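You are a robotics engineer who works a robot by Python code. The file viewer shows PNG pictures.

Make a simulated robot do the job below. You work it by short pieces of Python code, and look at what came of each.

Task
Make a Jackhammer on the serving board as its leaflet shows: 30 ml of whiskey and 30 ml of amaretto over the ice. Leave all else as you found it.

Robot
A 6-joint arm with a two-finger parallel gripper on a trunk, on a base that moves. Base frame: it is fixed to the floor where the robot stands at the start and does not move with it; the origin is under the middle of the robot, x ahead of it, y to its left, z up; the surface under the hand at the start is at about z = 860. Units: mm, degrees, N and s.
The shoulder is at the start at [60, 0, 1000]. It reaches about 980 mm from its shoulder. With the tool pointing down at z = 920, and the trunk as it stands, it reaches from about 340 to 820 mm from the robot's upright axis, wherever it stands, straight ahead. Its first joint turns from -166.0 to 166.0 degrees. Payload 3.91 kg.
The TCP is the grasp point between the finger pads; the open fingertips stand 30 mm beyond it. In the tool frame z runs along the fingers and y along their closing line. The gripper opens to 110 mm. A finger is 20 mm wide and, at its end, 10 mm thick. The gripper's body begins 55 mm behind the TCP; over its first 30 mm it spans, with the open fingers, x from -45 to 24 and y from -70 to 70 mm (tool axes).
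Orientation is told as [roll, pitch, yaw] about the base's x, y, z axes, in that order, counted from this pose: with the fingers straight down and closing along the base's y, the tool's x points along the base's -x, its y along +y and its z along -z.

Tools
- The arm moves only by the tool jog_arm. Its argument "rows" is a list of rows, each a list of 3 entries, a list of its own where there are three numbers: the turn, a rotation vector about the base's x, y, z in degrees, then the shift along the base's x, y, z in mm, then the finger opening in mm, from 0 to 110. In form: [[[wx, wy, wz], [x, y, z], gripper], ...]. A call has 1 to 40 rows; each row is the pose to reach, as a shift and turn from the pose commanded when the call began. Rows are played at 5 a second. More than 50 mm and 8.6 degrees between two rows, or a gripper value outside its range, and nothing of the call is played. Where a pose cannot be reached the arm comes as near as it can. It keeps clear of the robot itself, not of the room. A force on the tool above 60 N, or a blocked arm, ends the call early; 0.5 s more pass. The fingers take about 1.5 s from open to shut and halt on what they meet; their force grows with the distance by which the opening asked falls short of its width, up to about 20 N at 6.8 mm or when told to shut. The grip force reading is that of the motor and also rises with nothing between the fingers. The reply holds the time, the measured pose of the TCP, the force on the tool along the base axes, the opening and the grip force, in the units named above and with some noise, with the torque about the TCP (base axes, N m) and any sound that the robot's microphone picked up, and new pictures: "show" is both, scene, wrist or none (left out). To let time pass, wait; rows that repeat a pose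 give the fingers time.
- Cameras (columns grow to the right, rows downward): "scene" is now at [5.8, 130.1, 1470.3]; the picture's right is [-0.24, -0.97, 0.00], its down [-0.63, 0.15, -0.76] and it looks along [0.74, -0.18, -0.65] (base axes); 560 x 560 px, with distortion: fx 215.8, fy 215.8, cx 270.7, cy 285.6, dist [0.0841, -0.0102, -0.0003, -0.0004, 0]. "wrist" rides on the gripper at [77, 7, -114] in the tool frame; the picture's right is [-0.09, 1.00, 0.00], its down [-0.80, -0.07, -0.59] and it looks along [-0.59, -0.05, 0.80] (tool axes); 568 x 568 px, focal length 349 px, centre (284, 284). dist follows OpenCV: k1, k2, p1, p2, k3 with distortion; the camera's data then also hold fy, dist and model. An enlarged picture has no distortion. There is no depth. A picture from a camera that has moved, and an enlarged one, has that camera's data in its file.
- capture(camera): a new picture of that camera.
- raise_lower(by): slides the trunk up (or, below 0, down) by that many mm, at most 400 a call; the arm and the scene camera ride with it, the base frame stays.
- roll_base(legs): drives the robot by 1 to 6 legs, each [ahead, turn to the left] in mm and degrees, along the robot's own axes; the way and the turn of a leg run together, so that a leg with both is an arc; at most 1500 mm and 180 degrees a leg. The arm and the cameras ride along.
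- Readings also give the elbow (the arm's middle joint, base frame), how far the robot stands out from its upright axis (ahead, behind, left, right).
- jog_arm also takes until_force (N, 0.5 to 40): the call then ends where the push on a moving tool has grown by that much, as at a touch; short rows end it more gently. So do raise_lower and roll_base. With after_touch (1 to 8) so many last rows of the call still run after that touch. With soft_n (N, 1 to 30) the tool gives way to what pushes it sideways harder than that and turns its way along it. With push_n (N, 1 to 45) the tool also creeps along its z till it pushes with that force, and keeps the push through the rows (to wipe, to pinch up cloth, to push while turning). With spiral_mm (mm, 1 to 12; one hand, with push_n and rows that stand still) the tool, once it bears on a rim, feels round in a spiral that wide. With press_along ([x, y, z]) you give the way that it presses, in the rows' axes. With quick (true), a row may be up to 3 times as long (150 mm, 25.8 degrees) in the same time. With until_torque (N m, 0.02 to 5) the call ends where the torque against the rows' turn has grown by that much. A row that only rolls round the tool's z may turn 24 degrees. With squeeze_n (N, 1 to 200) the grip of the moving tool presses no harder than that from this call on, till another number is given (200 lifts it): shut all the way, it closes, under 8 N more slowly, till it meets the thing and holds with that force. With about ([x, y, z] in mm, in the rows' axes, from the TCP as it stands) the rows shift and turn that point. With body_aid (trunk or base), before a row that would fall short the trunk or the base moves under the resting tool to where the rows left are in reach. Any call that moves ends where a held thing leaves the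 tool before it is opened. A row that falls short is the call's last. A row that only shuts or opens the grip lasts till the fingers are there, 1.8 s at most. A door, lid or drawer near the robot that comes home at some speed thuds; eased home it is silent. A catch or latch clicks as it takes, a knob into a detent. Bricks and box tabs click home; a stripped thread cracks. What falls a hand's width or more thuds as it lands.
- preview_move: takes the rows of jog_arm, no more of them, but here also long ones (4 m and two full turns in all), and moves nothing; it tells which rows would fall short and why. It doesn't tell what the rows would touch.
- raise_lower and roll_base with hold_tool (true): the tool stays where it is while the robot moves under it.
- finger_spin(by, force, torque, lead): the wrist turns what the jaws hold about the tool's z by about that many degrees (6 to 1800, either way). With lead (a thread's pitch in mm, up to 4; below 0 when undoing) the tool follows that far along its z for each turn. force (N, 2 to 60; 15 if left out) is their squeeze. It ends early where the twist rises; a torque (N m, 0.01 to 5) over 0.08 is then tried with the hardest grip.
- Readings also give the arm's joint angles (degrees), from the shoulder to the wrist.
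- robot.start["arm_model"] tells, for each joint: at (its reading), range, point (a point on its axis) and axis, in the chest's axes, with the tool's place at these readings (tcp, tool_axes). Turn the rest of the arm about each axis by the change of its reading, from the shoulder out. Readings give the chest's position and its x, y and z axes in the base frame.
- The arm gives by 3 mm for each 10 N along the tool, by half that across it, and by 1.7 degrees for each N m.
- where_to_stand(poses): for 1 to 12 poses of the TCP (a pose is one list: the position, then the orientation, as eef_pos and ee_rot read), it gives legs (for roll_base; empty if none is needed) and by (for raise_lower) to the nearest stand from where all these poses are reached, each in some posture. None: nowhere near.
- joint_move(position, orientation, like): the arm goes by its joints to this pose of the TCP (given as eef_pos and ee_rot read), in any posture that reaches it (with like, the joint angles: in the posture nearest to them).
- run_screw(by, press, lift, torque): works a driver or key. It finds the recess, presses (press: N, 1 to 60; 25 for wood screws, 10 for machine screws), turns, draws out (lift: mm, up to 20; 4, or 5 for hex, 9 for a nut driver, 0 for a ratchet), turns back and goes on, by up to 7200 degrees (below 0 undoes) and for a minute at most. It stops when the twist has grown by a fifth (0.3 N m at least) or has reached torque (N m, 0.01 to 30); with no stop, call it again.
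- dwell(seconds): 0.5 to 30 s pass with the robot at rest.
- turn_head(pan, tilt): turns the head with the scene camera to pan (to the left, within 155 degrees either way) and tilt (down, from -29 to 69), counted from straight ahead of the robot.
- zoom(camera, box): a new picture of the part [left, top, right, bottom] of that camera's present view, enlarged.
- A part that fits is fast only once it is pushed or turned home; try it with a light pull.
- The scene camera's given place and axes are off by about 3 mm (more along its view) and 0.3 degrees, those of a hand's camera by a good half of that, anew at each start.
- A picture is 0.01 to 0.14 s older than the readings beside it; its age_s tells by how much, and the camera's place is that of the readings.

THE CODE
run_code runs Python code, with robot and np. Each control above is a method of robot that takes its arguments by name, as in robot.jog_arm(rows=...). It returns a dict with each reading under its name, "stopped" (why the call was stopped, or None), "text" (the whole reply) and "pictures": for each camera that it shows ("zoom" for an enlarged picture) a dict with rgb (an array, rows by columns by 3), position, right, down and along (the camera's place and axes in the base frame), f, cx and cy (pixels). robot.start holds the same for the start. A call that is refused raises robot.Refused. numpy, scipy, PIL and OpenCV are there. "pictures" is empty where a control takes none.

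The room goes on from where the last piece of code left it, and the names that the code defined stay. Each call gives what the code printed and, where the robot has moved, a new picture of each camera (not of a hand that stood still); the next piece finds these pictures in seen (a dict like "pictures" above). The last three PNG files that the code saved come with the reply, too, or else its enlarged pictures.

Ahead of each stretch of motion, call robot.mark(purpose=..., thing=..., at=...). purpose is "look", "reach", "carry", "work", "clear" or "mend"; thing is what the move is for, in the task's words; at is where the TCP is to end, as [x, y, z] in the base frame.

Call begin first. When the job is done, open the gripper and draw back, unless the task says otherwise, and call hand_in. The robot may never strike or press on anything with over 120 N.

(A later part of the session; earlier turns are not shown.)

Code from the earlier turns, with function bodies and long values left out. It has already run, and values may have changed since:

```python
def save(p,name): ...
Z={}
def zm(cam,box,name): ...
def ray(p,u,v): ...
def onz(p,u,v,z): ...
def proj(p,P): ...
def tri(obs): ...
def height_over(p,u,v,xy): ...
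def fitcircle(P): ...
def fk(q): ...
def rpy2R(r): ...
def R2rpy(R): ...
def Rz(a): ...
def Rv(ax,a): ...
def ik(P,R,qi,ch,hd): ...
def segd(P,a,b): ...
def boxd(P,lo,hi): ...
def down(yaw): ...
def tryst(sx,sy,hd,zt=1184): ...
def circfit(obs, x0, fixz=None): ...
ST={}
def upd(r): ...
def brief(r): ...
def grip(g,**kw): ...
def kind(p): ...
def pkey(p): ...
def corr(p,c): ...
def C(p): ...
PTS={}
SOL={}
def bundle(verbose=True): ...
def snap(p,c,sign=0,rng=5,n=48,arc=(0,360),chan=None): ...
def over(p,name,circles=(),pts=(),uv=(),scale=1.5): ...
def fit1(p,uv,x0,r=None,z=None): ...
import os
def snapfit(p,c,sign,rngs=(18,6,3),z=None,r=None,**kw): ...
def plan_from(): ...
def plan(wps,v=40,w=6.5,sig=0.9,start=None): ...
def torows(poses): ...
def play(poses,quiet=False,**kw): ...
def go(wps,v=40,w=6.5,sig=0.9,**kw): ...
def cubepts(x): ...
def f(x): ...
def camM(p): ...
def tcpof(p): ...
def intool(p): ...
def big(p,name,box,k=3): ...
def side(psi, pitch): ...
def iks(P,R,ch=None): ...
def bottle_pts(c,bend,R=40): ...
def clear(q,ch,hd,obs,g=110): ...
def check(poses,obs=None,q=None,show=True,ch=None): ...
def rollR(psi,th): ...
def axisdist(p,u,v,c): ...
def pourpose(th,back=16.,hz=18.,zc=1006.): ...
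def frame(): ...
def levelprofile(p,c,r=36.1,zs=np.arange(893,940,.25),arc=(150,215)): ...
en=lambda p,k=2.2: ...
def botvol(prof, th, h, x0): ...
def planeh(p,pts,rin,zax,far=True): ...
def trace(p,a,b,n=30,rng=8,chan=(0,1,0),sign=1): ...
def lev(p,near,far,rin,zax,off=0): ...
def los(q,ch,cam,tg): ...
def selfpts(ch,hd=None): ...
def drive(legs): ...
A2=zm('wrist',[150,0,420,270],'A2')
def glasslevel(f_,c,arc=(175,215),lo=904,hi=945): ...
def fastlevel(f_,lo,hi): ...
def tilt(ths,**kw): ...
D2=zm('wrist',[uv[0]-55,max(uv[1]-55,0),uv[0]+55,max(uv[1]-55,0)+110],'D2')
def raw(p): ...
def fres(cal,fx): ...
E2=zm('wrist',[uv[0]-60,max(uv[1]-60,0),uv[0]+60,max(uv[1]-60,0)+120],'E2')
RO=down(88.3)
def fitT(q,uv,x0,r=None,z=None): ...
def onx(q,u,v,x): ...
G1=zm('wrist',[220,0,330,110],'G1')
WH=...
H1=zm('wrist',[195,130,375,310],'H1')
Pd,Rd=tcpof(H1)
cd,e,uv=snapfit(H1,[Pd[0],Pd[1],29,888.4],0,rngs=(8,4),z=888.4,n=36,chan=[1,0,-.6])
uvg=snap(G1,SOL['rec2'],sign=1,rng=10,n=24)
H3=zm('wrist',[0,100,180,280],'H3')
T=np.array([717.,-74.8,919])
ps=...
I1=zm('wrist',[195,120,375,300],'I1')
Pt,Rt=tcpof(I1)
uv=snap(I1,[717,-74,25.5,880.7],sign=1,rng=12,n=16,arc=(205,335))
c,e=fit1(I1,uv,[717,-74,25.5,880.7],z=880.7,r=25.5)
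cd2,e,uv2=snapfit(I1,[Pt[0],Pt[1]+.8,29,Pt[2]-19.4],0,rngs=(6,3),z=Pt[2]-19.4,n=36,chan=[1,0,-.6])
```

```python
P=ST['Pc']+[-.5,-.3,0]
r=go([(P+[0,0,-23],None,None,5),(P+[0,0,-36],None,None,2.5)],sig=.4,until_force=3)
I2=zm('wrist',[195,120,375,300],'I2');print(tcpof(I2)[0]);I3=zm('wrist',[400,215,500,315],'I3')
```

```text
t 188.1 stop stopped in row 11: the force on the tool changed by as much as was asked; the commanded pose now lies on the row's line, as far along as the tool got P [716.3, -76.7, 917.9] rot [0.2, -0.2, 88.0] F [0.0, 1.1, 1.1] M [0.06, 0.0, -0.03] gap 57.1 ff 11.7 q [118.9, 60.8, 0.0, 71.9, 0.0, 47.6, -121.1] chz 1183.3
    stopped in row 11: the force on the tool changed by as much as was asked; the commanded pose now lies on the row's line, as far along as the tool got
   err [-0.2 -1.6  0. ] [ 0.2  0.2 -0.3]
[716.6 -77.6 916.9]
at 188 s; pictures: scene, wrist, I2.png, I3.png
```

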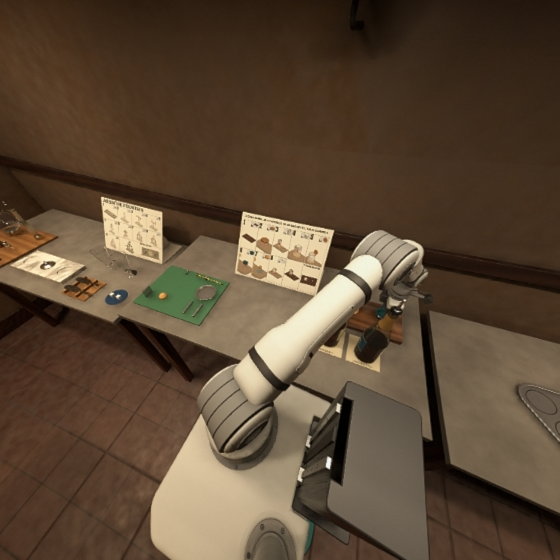

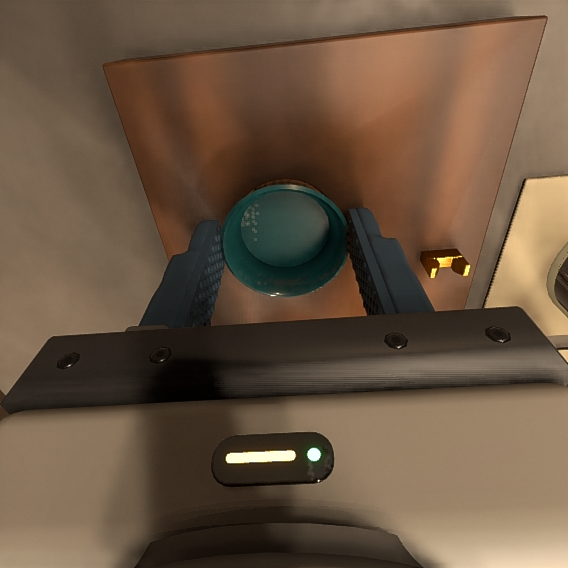

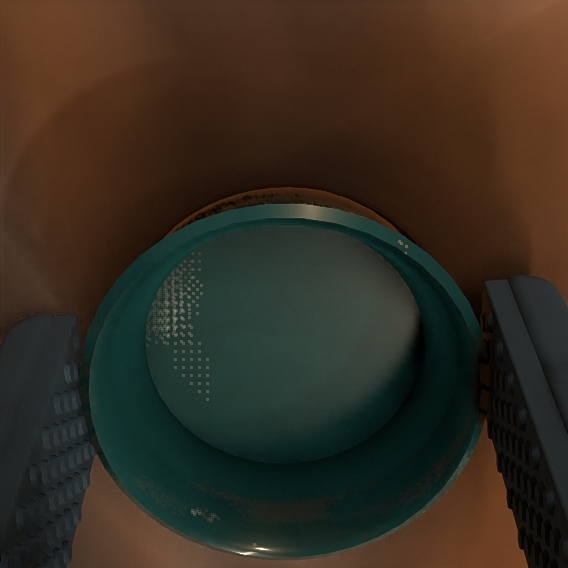

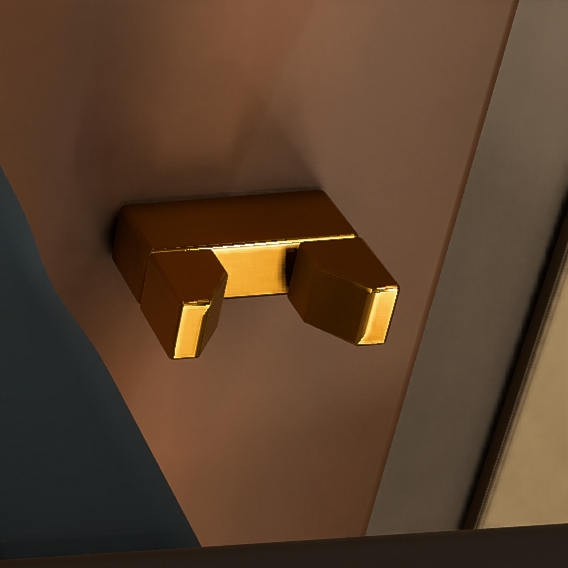

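```python
robot.mark(purpose='clear',thing='dish',at=[716.5,-75,990])
r=grip(76)
r=go([(ST['Pc']+[0,0,70],None,76,22)],sig=.7)
J1=zm('wrist',[215,100,355,240],'J1')
for z in (870,874,878):
    for p,uv in ((E2,[(115,245),(457,245),(280,41),(300,447)]),(D2,[(151,255),(424,255),(288,91),(290,415)])):
        X=np.array([onz(C(p),u,v,z) for u,v in uv]);print(z,X.mean(0),np.round([np.linalg.norm(X[0]-X[1]),np.linalg.norm(X[2]-X[3])],1))
big(Z['s4'],'o1',(190,275,290,365),7);big(A2,'o2',(55,205,125,265),10)
```

```text
t 188.8 stop None P [716.3, -76.9, 917.6] rot [0.3, -0.2, 88.0] F [0.1, 0.2, -0.3] M [0.0, 0.03, -0.01] gap 76.4 ff 0.0 q [118.9, 60.8, 0.0, 71.9, 0.0, 47.6, -121.1] chz 1183.3
    mean force: [0.05, -0.01, -0.07]
t 190.4 stop None P [715.7, -75.9, 987.9] rot [0.2, -0.2, 88.0] F [0.8, 0.6, -0.1] M [0.01, 0.0, 0.0] gap 76.4 ff 0.1 q [118.8, 54.3, 0.0, 72.8, 0.0, 53.2, -121.0] chz 1183.3
   err [-0.8 -0.8  0. ] [ 0.2  0.2 -0.3]
870 [509.8 855.6 870. ] [33.5 33.7]
870 [508.6 856.1 870. ] [33.  33.4]
874 [509.4 855.4 874. ] [32.8 33. ]
874 [508.3 855.8 874. ] [32.5 32.9]
878 [509.1 855.2 878. ] [32.1 32.3]
878 [508.  855.5 878. ] [32.  32.4]
at 190 s; pictures: scene, wrist, J1.png, o1.png, o2.png
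```

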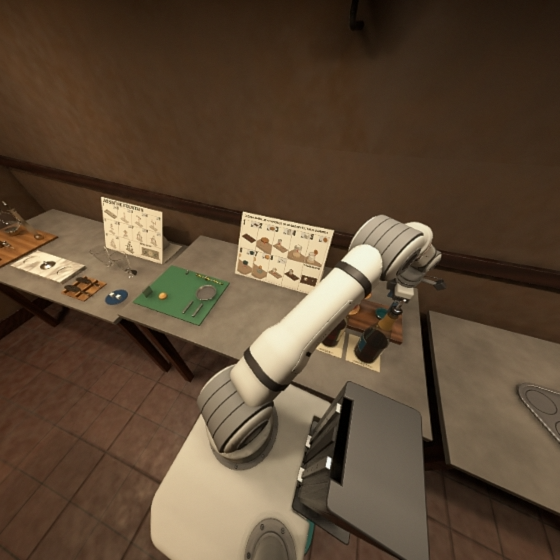

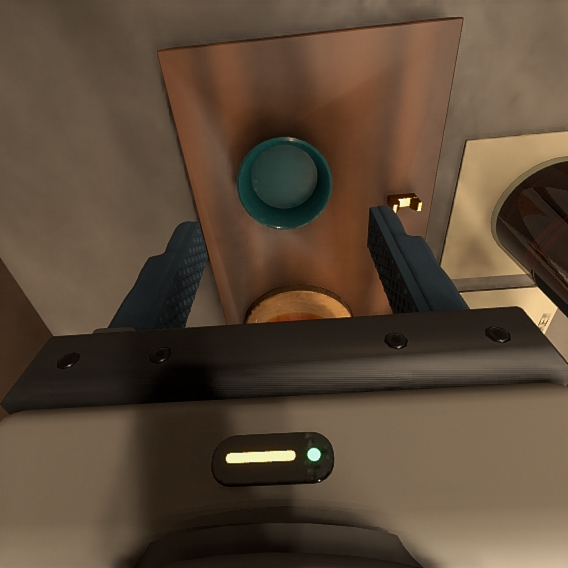

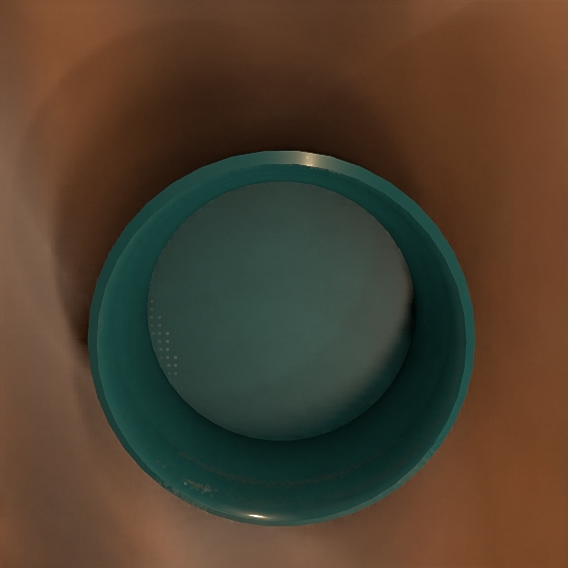

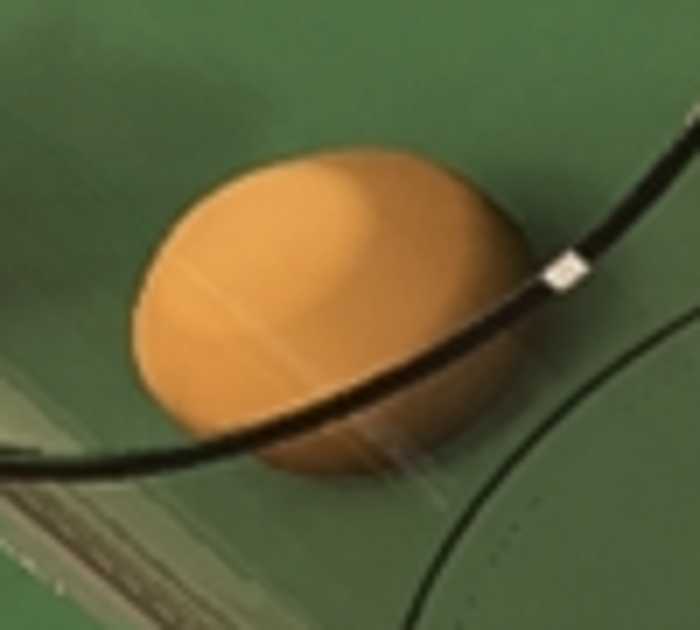

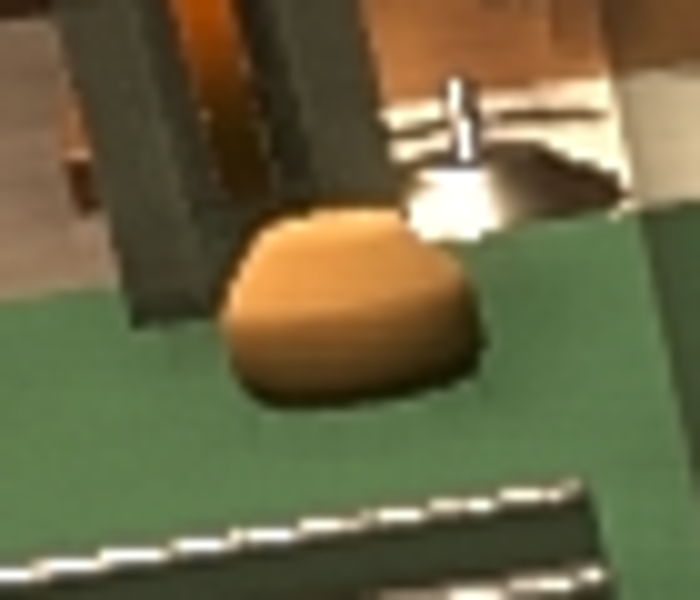

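```python
J1=zm('wrist',[215,100,355,240],'J1');os.remove('J1.png')
cD,e=fit1(J1,[(88,340),(125,230),(200,168),(290,150),(380,178),(450,255),(475,340),(440,450),(360,510),(270,526),(170,495),(110,425)],[717,-76,28.9,897],r=28.9);print(cD,e,fit1(J1,[(149,310),(190,212),(285,181),(380,220),(414,305),(380,400),(285,440),(190,405)],[717,-76,21.4,880],r=21.4))
robot.mark(purpose='reach',thing='biscuit',at=[509,855.6,901.5])
ps=plan([((716,-70,1075),None,70,35),((705,200,1080),None,60),((590,620,1010),None,56),((509,855.6,960),RO,56,35),((508.6,855.6,902.3),None,56,18)],v=45);check(ps)
r=play(ps)
r=grip(0,squeeze_n=7)
```

```text
[718.4 -74.9  28.9 899.6] 0.12 (array([718.4, -73.8,  21.4, 880.8]), 0.14)
32 rows; ik err 0.0 max dq 5.2 {'fore': (80, 0), 'wrist': (95, 0), 'body': (58, 0), 'cam': (98, 10), 'fing': (43, 5), 'table': (12, 31), 'self': (51, 0)} end q [ 27.3  62.7   0.   70.7   0.   46.7 -29.8]
t 197.2 stop None P [507.7, 854.9, 902.2] rot [0.3, -0.2, 87.9] F [-0.2, -0.7, -0.5] M [-0.01, 0.01, 0.01] gap 57.3 ff 0.0 q [27.4, 62.4, 0.0, 71.3, 0.6, 46.1, -29.9] chz 1183.3
   err [-0.9 -0.7 -0.1] [ 0.2  0.3 -0.4]
t 199.5 stop None P [508.1, 854.6, 902.5] rot [0.3, -0.2, 87.9] F [-0.7, -0.2, 0.3] M [-0.02, 0.02, -0.02] gap 31.7 ff 5.5 q [27.4, 62.4, 0.0, 71.3, 0.5, 46.2, -29.8] chz 1183.3
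    mean force: [0.06, -0.04, 0.07]
at 200 s; pictures: scene, wrist, 247_zoom.png
```

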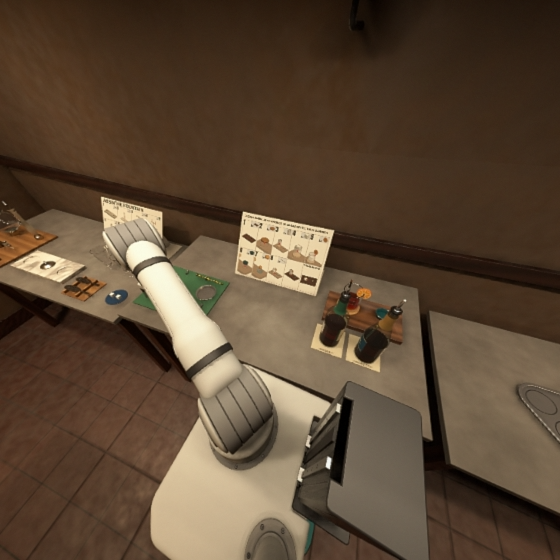

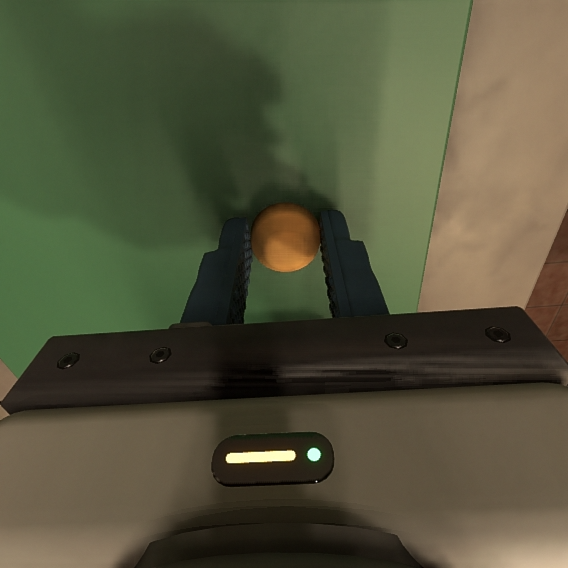

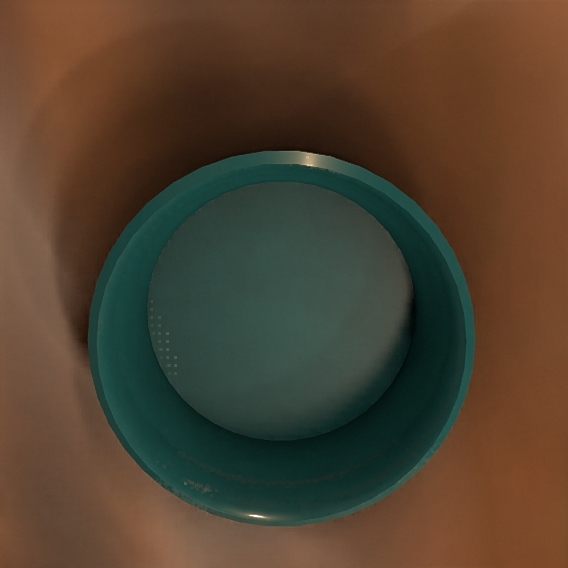

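```python
robot.mark(purpose='carry',thing='biscuit',at=[717.3,-74.8,930.5])
ps=plan([((512,850,965),None,None,22),((620,560,1050),None,None),((705,200,1085),None,None),((717.3,-60,1080),None,None),((717.3,-74.8,1005),None,None,35),((717.3,-74.8,930.5),None,None,18)],v=45);check(ps)
r=play(ps)
```

```text
34 rows; ik err 0.0 max dq 5.5 {'fore': (53, 33), 'wrist': (53, 33), 'body': (29, 33), 'cam': (101, 18), 'fing': (41, 23), 'table': (14, 0), 'self': (51, 28)} end q [ 118.7   59.5    0.    72.3    0.    48.2 -121.2]
t 206.6 stop None P [716.1, -77.3, 929.1] rot [0.3, -0.2, 87.9] F [-0.6, 0.1, 0.3] M [0.02, -0.01, -0.03] gap 31.7 ff 5.5 q [118.8, 59.7, 0.0, 72.1, 0.1, 48.6, -121.0] chz 1183.3
   err [-1.2 -2.5 -1.4] [ 0.2  0.3 -0.4]
at 207 s; pictures: scene, wrist
```

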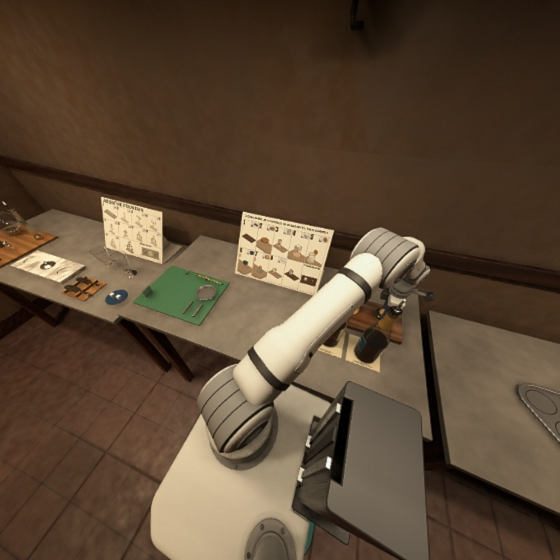

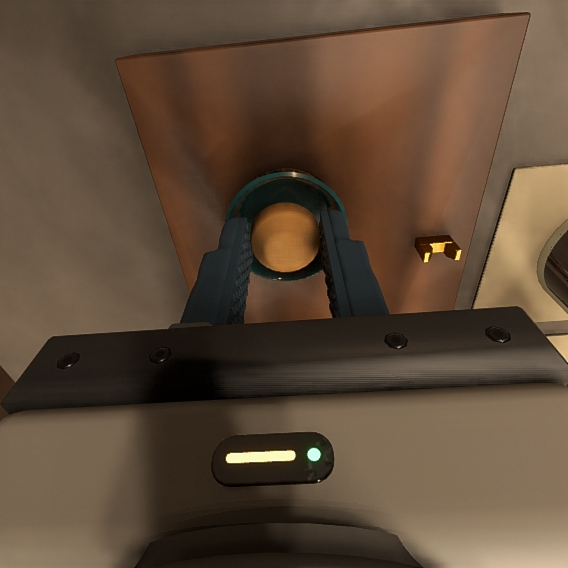

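```python
K1=zm('wrist',[205,145,365,305],'K1');print(tcpof(K1)[0])
```

```text
[718.4 -76.2 929.5]
at 207 s; pictures: K1.png
```

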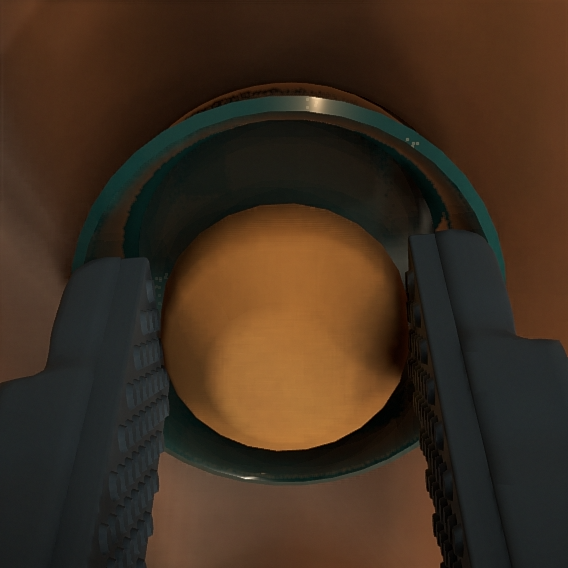

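```python
robot.mark(purpose='clear',thing='biscuit',at=[717.3,-74.8,1000])
P=ST['Pc'];r=play([(P,RO,37)]*4)
r=go([(P+[0,0,70],None,37,22)],sig=.7)
PTS['stirL']+=[(H3,311,483)]
bundle(False)
for n in ('stirR','stirL','r1a','r1b','r1t','r1u','r2t','r2u','r2b'):print(n,SOL[n])
q=C(I3);print('rest2',[onz(q,u,v,z) for u,v,z in [(122,207,880.5),(322,190,880.5),(152,252,887),(357,236,887),(171,358,896),(385,343,896),(211,301,896),(372,290,896),(227,278,889),(293,270,889)]])
K2=zm('wrist',[215,100,355,240],'K2')
```

```text
t 207.8 stop None P [716.5, -75.6, 928.9] rot [0.3, -0.2, 87.9] F [-1.2, 0.0, -0.3] M [-0.03, 0.0, -0.03] gap 36.7 ff 0.1 q [118.8, 59.6, 0.0, 72.1, 0.1, 48.7, -121.0] chz 1183.3
    mean force: [0.1, 0.04, 0.05]
   err [-0.8 -0.8 -1.6] [ 0.2  0.3 -0.4]
t 209.3 stop None P [718.3, -75.9, 999.9] rot [0.3, -0.2, 87.9] F [-0.3, -0.2, 0.1] M [0.02, -0.03, 0.0] gap 36.7 ff 0.1 q [118.7, 53.4, 0.0, 72.5, 0.1, 54.4, -120.9] chz 1183.3
   err [ 1.  -1.1 -0.6] [ 0.2  0.3 -0.4]
{'scene': [2.82, 0.38, -1.24, -0.02, 0.03, 0.29], 'wrist': [-0.61, -0.27, -2.63, -0.03, -0.03, -0.04]}
stirR [664.3 643.7 873.5]
stirL [670.  782.9 883.7]
r1a [636.3  61.8 881.6]
r1b [654.1  60.8 881.7]
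r1t [636.   55.7 896.4]
r1u [653.7  55.2 896.5]
r2t [632.3 -54.9 896.1]
r2u [650.1 -55.9 895.5]
r2b [650.3 -49.6 881.2]
rest2 [array([649.1, -55.2, 880.5]), array([631.6, -54.8, 880.5]), array([648.5, -54.5, 887. ]), array([631. , -53.9, 887. ]), array([649.3, -49.6, 896. ]), array([631.5, -48.9, 896. ]), array([646.7, -55.2, 896. ]), array([633.6, -54.6, 896. ]), array([642.5, -52.3, 889. ]), array([637. , -52.5, 889. ])]
at 209 s; pictures: scene, wrist, K2.png
```

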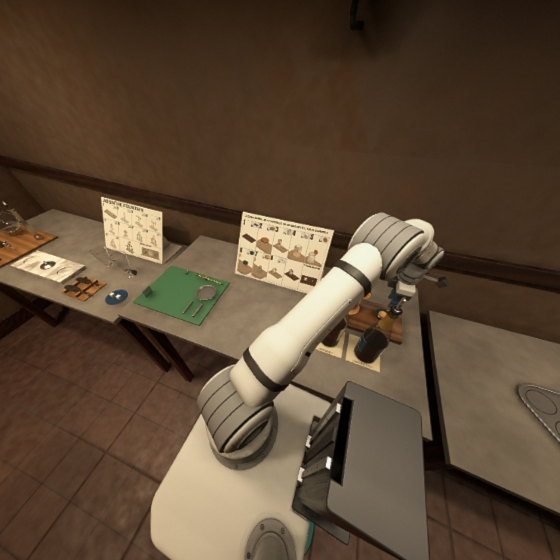

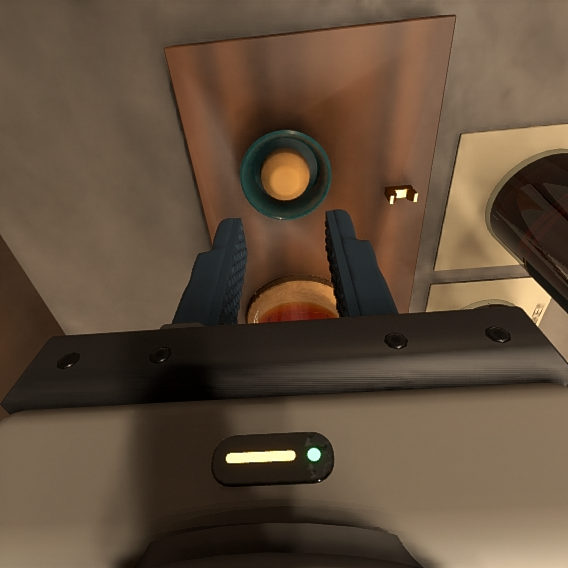

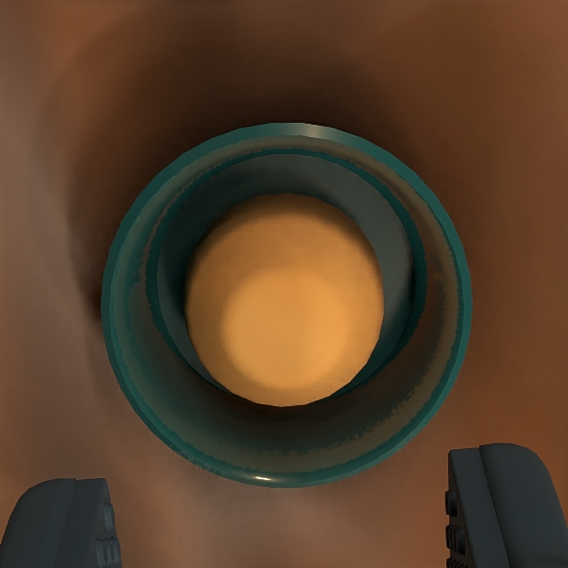

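```python
dS=SOL['stirL']-SOL['stirR'];dS/=np.linalg.norm(dS);cSt=(SOL['stirL']+SOL['stirR'])/2
def rodR(d,tilt=0):
    x=d/np.linalg.norm(d);z=np.array([0,0,-1.]);z-=x*(z@x);z/=np.linalg.norm(z);R=np.array([x,np.cross(z,x),z]).T;return Rv(x,tilt)@R
RS=rodR(dS);GS=cSt-28*dS;PS=GS-25*RS[:,2];print(R2rpy(RS),GS,PS)
dR=np.array([645-640.7,58.4+52.2,0]);RP=rodR(dR,4);PP=np.array([642.9,3.1,890.3])-28*RP[:,0]-25*RP[:,2];print(RP[:,2],PP)
check([(PP,RP,26)],q=np.array([118,50,0,85,0,45,55.]))
robot.mark(purpose='reach',thing='stirrer',at=[float(x) for x in PS])
ps=plan([((717,-70,1080),down(82),37,35),((715,170,1090),down(25),None),((690,400,1050),down(-32),None),(PS+[0,-8,75],Rv([1,0,0],4)@down(-88),26),(PS-50*RS[:,2],RS,24,20)],v=45,w=7.8);qs=check(ps);print(qs[:,6].min(),qs[:,6].max())
```

```text
[  0.    4.2 -92.4] [666.  685.4 876.6] [665.9 683.6 901.5]
[-0.1  0.  -1. ] [643.6 -24.9 915.2]
1 rows; ik err 0.0 max dq 7.7 {'fore': (30, 0), 'wrist': (40, 0), 'body': (3, 0), 'cam': (24, 0), 'fing': (44, 0), 'table': (24, 0), 'self': (53, 0)} end q [117.8  52.5   0.   91.7  -3.1  39.4  62.7]
29 rows; ik err 0.0 max dq 11.3 {'fore': (87, 0), 'wrist': (105, 0), 'body': (68, 0), 'cam': (54, 10), 'fing': (46, 6), 'table': (61, 28), 'self': (51, 0)} end q [ 48.9  53.5   0.   81.7   4.8  42.3 125.7]
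-120.95113288784904 125.74358045756806
at 209 s; pictures: none, as the robot has not moved
```

```python
r=play(ps)
```

```text
t 215.4 stop None P [664.8, 679.1, 951.6] rot [0.2, 4.0, -92.7] F [0.2, 0.4, -1.1] M [0.01, 0.02, 0.03] gap 24.3 ff 0.0 q [48.8, 53.2, 0.0, 82.2, 4.4, 42.0, 126.5] chz 1183.3
   err [-1.  -0.8  0.2] [-0.2 -0.2 -0.4]
at 215 s; pictures: scene, wrist
```

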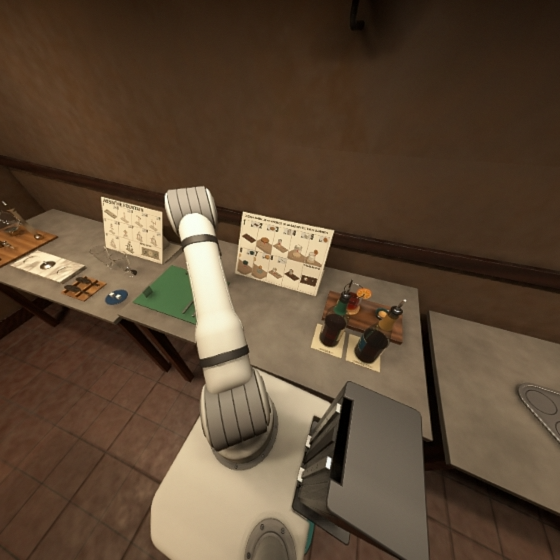

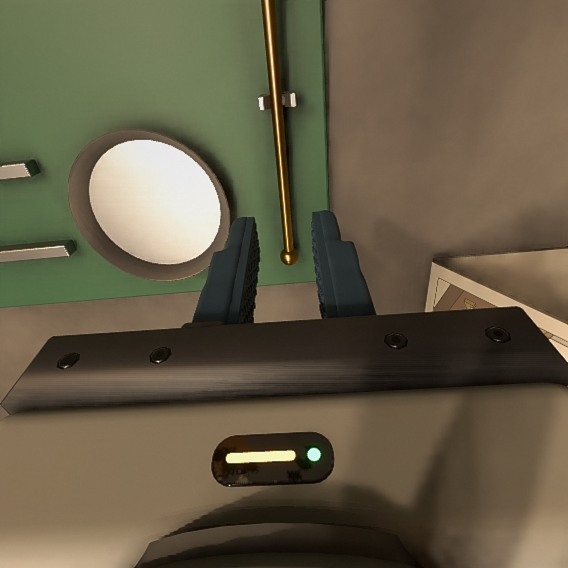

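```python
Wl=seen['wrist'];print(tcpof(Wl)[0],ST['Pc'],proj(C(Wl),[SOL['stirL'],SOL['stirR']]))
L1=zm('wrist',[150,0,420,270],'L1')
```

```text
[666.  680.9 950.5] [665.8 679.9 951.4] [[261.7 -29.8]
 [290.  259.2]]
at 215 s; pictures: L1.png
```

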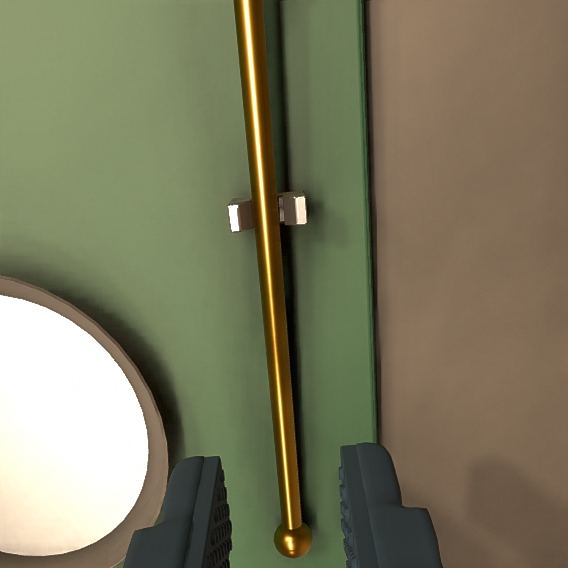

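```python
r=go([(PS+[0,0,0.3],RS,24,14)],sig=.7)
r=grip(0,squeeze_n=200)
M1=zm('wrist',[130,0,440,310],'M1');Ps_,Rs_=tcpof(M1);print(Ps_)
```

```text
t 216.9 stop None P [666.5, 681.2, 900.6] rot [0.3, 4.0, -92.6] F [-0.3, -0.2, -0.1] M [0.0, -0.01, -0.04] gap 24.3 ff 0.1 q [48.6, 58.6, 0.0, 80.4, 4.7, 38.4, 126.1] chz 1183.3
   err [ 0.6 -2.4 -1.2] [-0.2 -0.3 -0.3]
t 217.7 stop None P [666.5, 681.5, 900.4] rot [0.3, 4.0, -92.6] F [-0.2, 0.5, -0.7] M [0.06, -0.03, 0.01] gap 4.7 ff 20.1 q [48.6, 58.6, 0.0, 80.3, 4.7, 38.4, 126.1] chz 1183.3
    mean force: [-0.3, 0.22, 0.27]
[667.1 684.  900.5]
at 218 s; pictures: scene, wrist, M1.png
```

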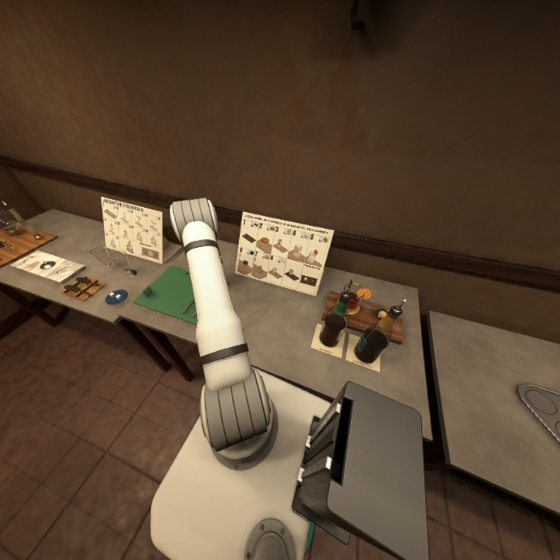

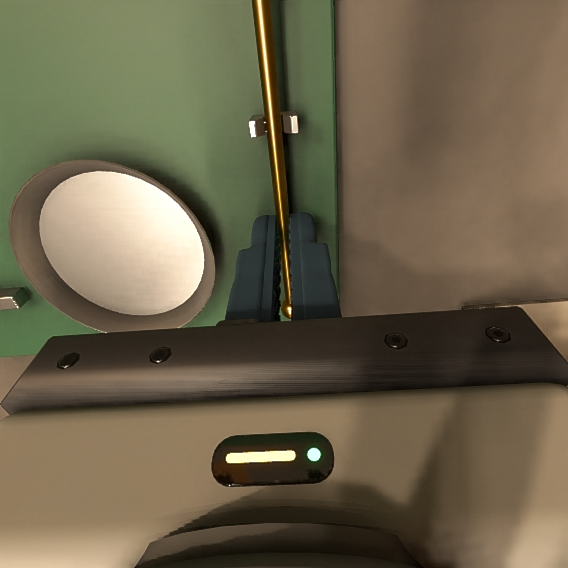

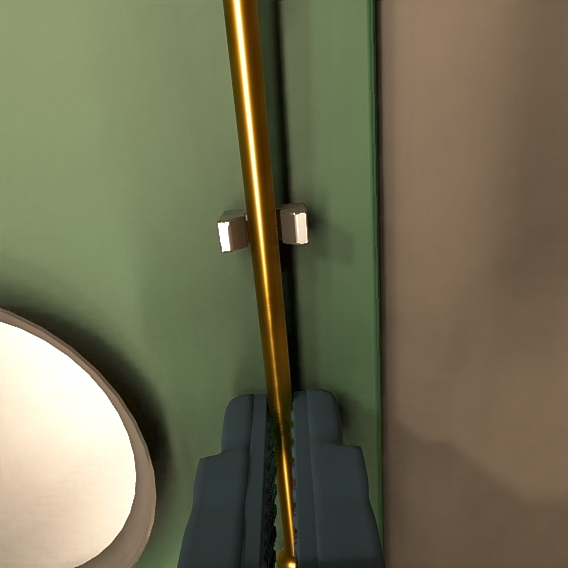

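```python
RP=rodR(dR,6);PP=np.array([642.9,3.1,890.3])-28*RP[:,0]-24*RP[:,2];print(PP)
robot.mark(purpose='carry',thing='stirrer',at=[float(x) for x in PP])
ps=plan([(ST['Pc']+[0,0,45],None,None,15),((668,560,1010),None,None),((672,230,1055),RP,None),((668,-10,1055),None,None),(PP+[12,0,95],None,None,30),(PP+[0,0,24],None,None,18)],v=42);check(ps)
check([(PP,RP,26)],q=np.array([118,50,0,85,0,45,55.]))
r=play(ps)
```

```text
[644.3 -25.  914.2]
29 rows; ik err 0.0 max dq 4.4 {'fore': (44, 28), 'wrist': (48, 28), 'body': (3, 28), 'cam': (37, 28), 'fing': (40, 20), 'table': (13, 0), 'self': (54, 28)} end q [117.5  50.8   0.   90.5  -4.2  44.   63.7]
1 rows; ik err 0.0 max dq 8.9 {'fore': (35, 0), 'wrist': (35, 0), 'body': (3, 0), 'cam': (21, 0), 'fing': (44, 0), 'table': (22, 0), 'self': (54, 0)} end q [117.5  53.3   0.   90.   -4.4  42.   63.9]
t 224.0 stop None P [644.2, -26.9, 937.5] rot [-5.7, -0.1, -92.7] F [-0.2, -0.1, 0.0] M [0.03, 0.03, -0.02] gap 4.7 ff 20.1 q [117.6, 50.7, 0.0, 90.8, -4.2, 43.6, 63.8] chz 1183.3
   err [-0.1 -1.9 -0.7] [-0.1 -0.3 -0.5]
at 224 s; pictures: scene, wrist
```

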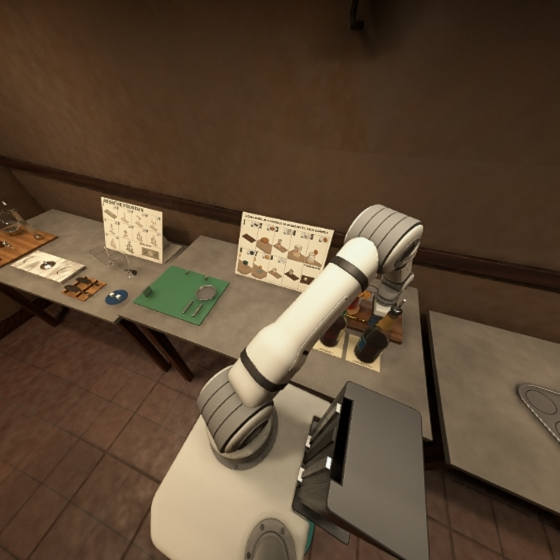

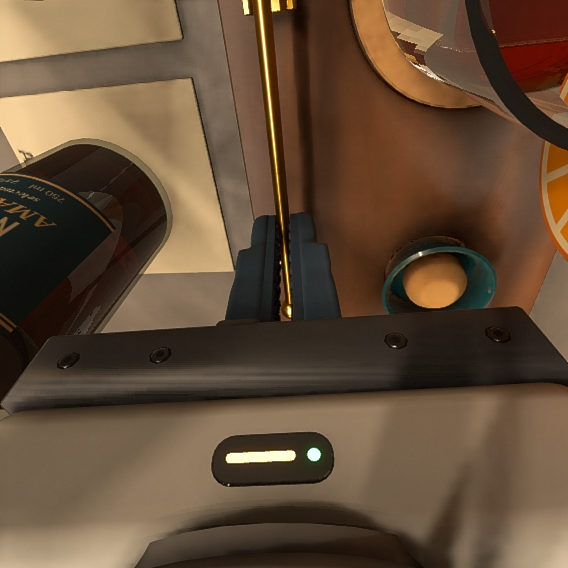

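```python
Wm=seen['wrist'];print(tcpof(Wm)[0],ST['Pc'])
u=proj(C(Wm),[645,58.4,892])[0];print(u);N1=zm('wrist',[u[0]-50,max(u[1]-50,0),u[0]+50,max(u[1]-50,0)+100],'N1')
N2=zm('wrist',[215,190,355,330],'N2');N3=zm('scene',[330,275,410,355],'N3')
```

```text
[643.8 -26.8 938.5] [644.3 -25.  938.2]
[270.2   3.7]
at 224 s; pictures: N1.png, N2.png, N3.png
```

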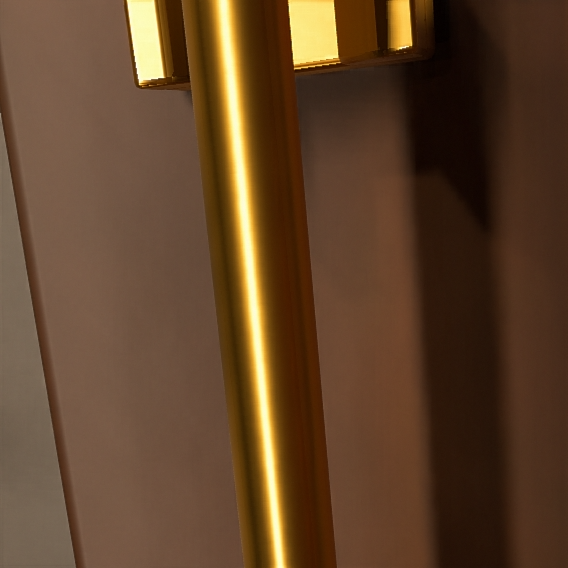

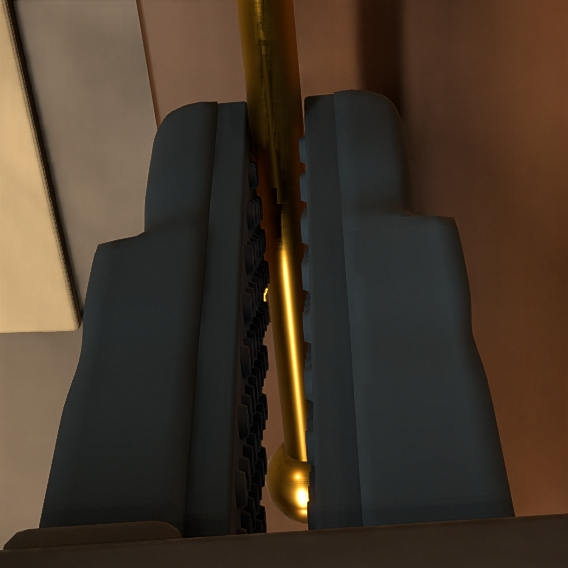

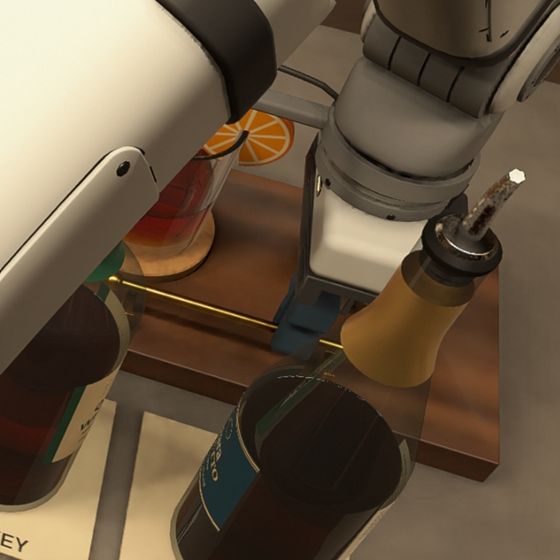

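```python
Pt,Rt=tcpof(N1);qT=intool(N1);q2_=intool(N2)
A=[Pt+Rt@onz(qT,237,0,24),Pt+Rt@onz(qT,289,567,24),Pt+Rt@onz(q2_,266,0,24),Pt+Rt@onz(q2_,295,488,24)];print(A)
a,b=onz(C(N1),136,88,896.4),onz(C(N1),413,47,896.4);print(a,b,(a+b)/2)
q=C(N3)
def onx(q,u,v,x):
    o,d=ray(q,u,v);return o+d*(x-o[0])/d[0]
print('far ball',onx(q,116,281,646),'rod',onx(q,270,327,642))
```

```text
[array([645.4,  58.5, 914.7]), array([644. ,  30.6, 914.7]), array([642.7,  -3.1, 914.6]), array([637.3, -69. , 914.8])]
[635.6  56.2 896.4] [653.4  55.8 896.4] [644.5  56.  896.4]
far ball [646.   70.4 911.5] rod [642.  -14.2 912.8]
at 224 s; pictures: none, as the robot has not moved
```

```python
P=ST['Pc']+[0,2,0];R=Rz(0.3)@ST['Rc']
r=go([(P+[0,0,-16],R,None,5),(P+[0,0,-28],None,None,2.2)],sig=.4,until_force=2.2)
N4=zm('wrist',[190,0,380,190],'N4');print(tcpof(N4)[0]);N5=zm('scene',[330,275,410,355],'N5')
```

```text
t 226.0 stop stopped in row 8: the force on the tool changed by as much as was asked; the commanded pose now lies on the row's line, as far along as the tool got P [644.6, -23.7, 917.7] rot [-5.7, -0.1, -92.7] F [0.5, 0.9, -0.6] M [-0.02, 0.01, 0.01] gap 5.0 ff 20.5 q [117.5, 52.7, 0.0, 90.6, -4.3, 41.8, 64.2] chz 1183.3
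    stopped in row 8: the force on the tool changed by as much as was asked; the commanded pose now lies on the row's line, as far along as the tool got
   err [ 0.3 -0.7 -0. ] [-0.1 -0.3 -0.8]
[644.8 -24.4 917.6]
at 226 s; pictures: scene, wrist, N4.png, N5.png
```

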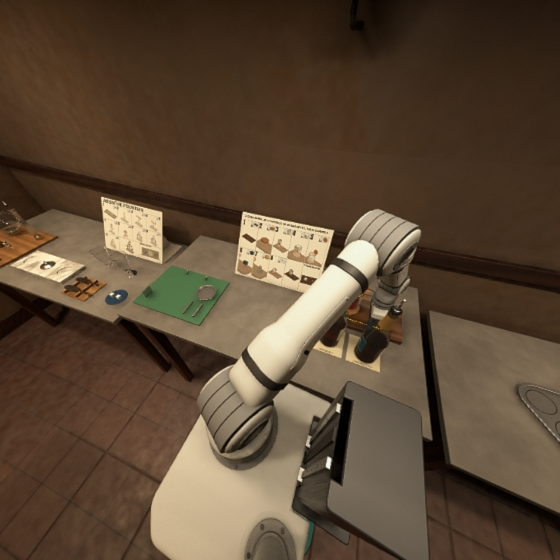

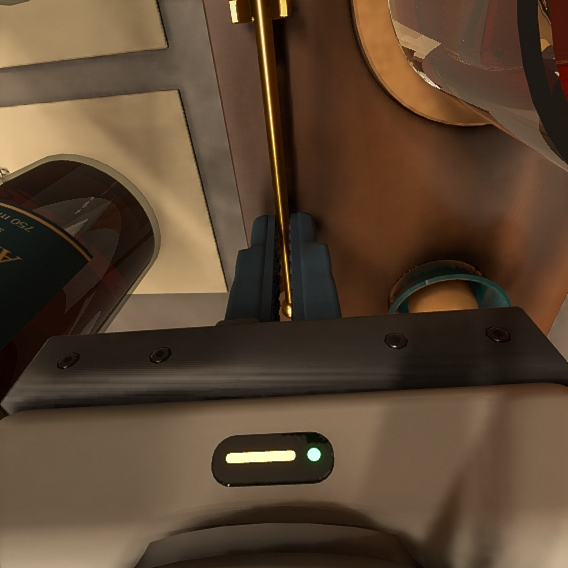

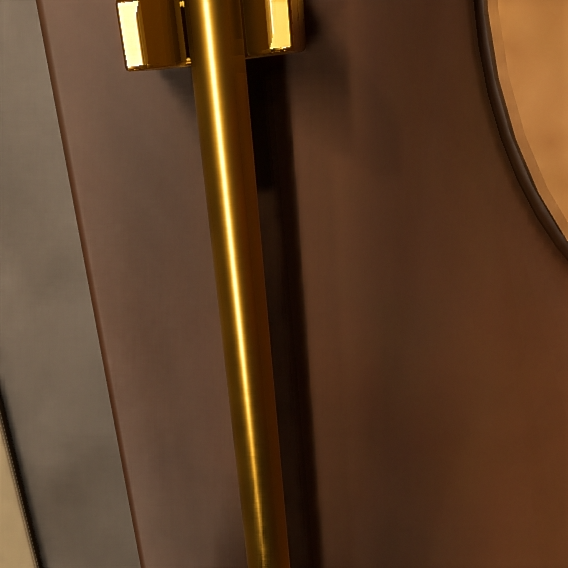

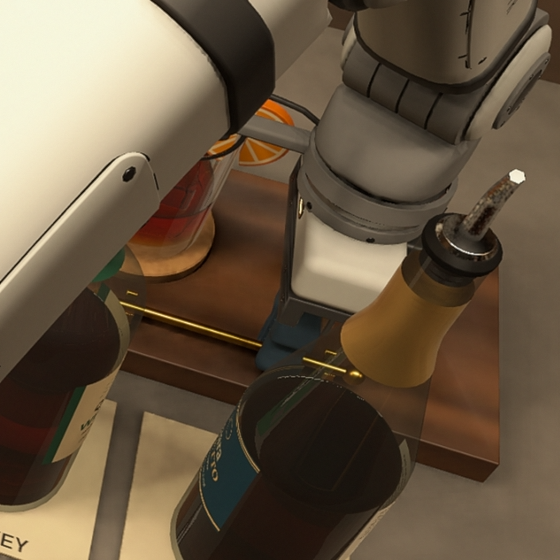

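```python
P=ST['Pc']+[-.8,0,0];R=ST['Rc']
r=play([(P+[0,0,-1.2],R,0),(P+[0,0,-2.6],R,0),(P+[0,0,-4],R,0)],until_force=3)
N4=zm('wrist',[190,0,380,190],'N4');print(tcpof(N4)[0]);N5=zm('scene',[330,275,410,355],'N5')
```

```text
t 227.2 stop stopped in row 3: the force on the tool changed by as much as was asked; the commanded pose now lies on the row's line, as far along as the tool got P [644.1, -24.7, 917.2] rot [-5.7, 0.1, -92.5] F [0.1, -0.4, 1.1] M [0.08, 0.01, 0.0] gap 5.0 ff 20.1 q [117.4, 52.8, 0.0, 90.6, -4.1, 41.8, 64.0] chz 1183.3
    stopped in row 3: the force on the tool changed by as much as was asked; the commanded pose now lies on the row's line, as far along as the tool got
   err [ 0.1 -1.7 -0.1] [ 0.1 -0.3 -0.6]
[646.  -22.2 917. ]
at 227 s; pictures: scene, wrist, N4.png, N5.png
```

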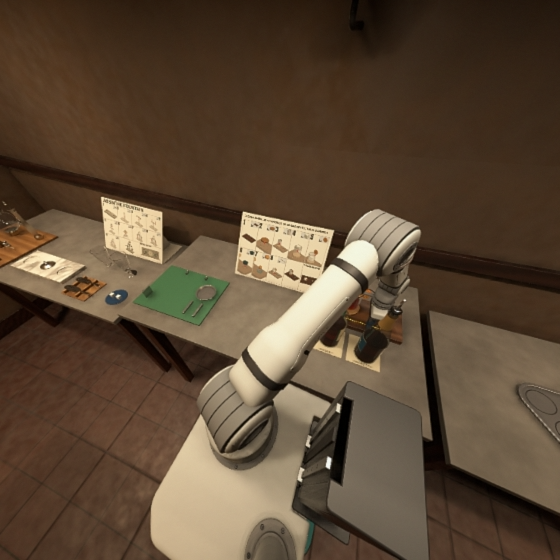

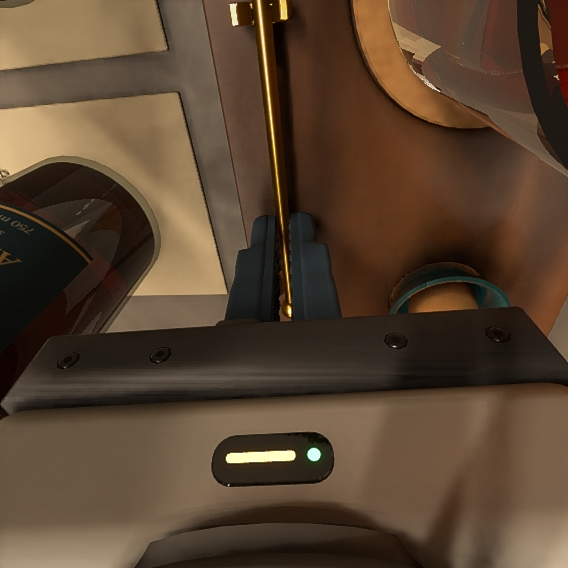

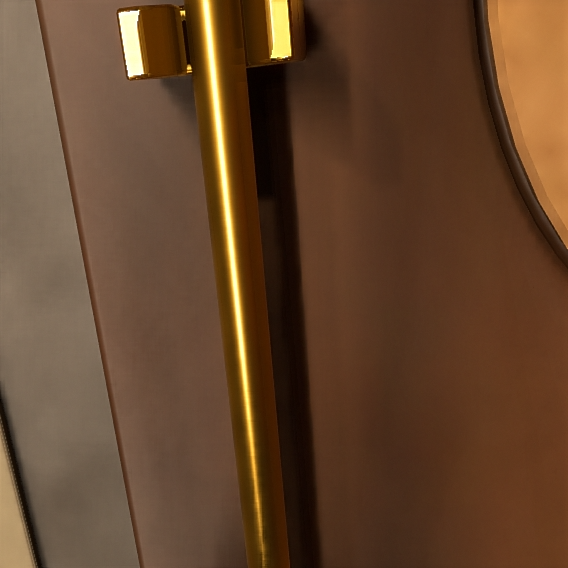

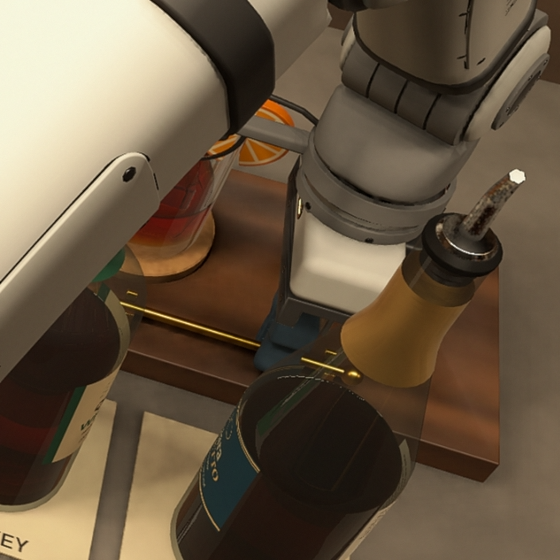

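```python
robot.mark(purpose='clear',thing='stirrer',at=[668,-20,1060])
r=grip(22)
P=ST['Pc'].copy()
ps=plan([(P+[3,0,35],None,22,14),(P+[12,0,95],None,24,25),((668,-15,1065),None,30,30)]);check(ps)
r=play(ps)
```

```text
t 227.9 stop None P [644.2, -24.8, 916.9] rot [-5.8, 0.1, -92.5] F [0.0, 0.4, -0.4] M [0.01, 0.03, 0.0] gap 21.8 ff 0.1 q [117.5, 52.8, 0.0, 90.6, -4.1, 41.8, 64.0] chz 1183.3
    mean force: [-0.21, -0.27, 0.38]
10 rows; ik err 0.0 max dq 3.1 {'fore': (37, 0), 'wrist': (37, 0), 'body': (0, 0), 'cam': (26, 0), 'fing': (36, 7), 'table': (27, 0), 'self': (54, 0)} end q [115.4  41.    0.   85.8  -3.3  58.5  64.1]
t 230.4 stop None P [666.4, -17.9, 1065.4] rot [-5.8, -0.2, -92.5] F [-0.1, -0.8, -0.1] M [-0.04, -0.02, 0.01] gap 29.6 ff 0.0 q [115.7, 40.7, 0.0, 86.4, -3.3, 58.0, 64.4] chz 1183.3
   err [-1.6 -2.9  0.4] [-0.2 -0.2 -0.6]
at 230 s; pictures: scene, wrist
```

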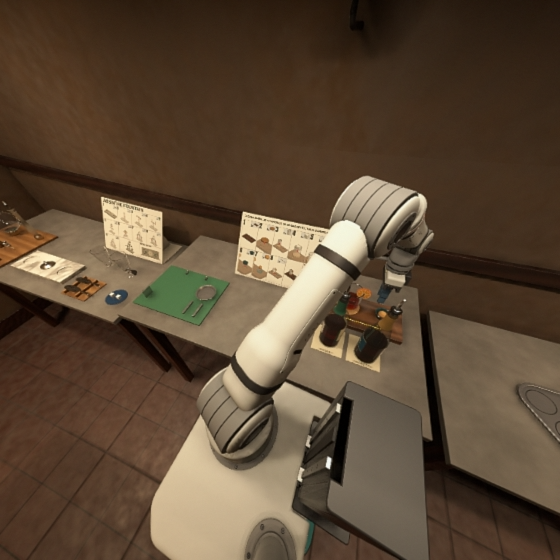

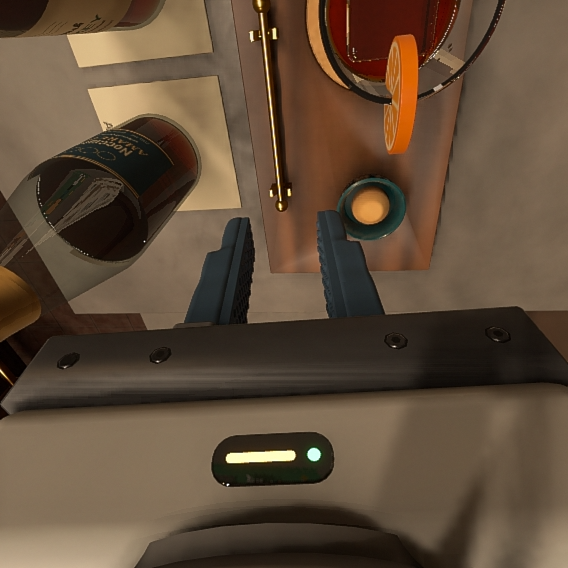

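```python
Wn=seen['wrist'];u=proj(C(Wn),[643,5,890])[0];print(u)
O1=zm('wrist',[u[0]-140,max(u[1]-150,0),u[0]+140,max(u[1]-150,0)+280],'O1')
```

```text
[272.8 119.5]
at 230 s; pictures: O1.png
```

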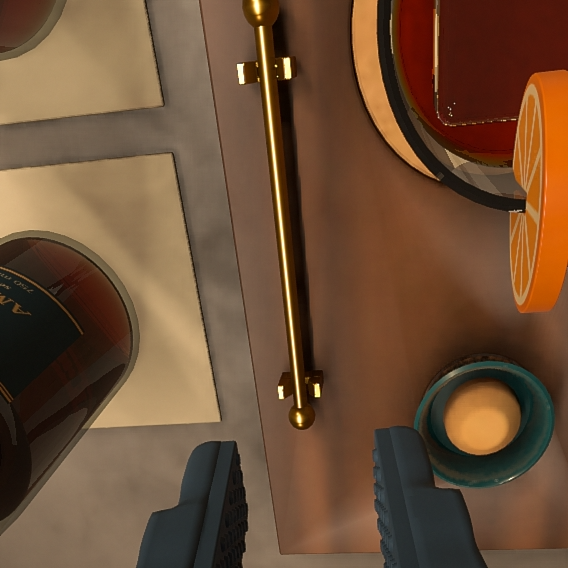

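```python
robot.mark(purpose='clear',thing='serving board',at=[560,430,1170])
ps=plan([((680,20,1130),None,50),((670,230,1170),down(-80),90),((560,430,1170),down(-60),110)],v=45);check(ps)
r=play(ps)
```

```text
15 rows; ik err 0.0 max dq 5.3 {'fore': (116, 0), 'wrist': (96, 0), 'body': (46, 4), 'cam': (101, 0), 'fing': (43, 0), 'table': (176, 0), 'self': (59, 0)} end q [ 66.   10.3   0.  117.2   0.   52.5  79.8]
t 233.8 stop None P [559.9, 426.7, 1170.1] rot [0.4, -0.2, -60.2] F [0.2, 0.2, 0.3] M [0.0, 0.01, -0.02] gap 108.7 ff 0.1 q [66.2, 9.9, 0.0, 117.7, -0.1, 52.0, 80.0] chz 1183.3
   err [-0.1 -3.3  0.1] [ 0.  -0.4 -0.2]
at 234 s; pictures: scene, wrist
```

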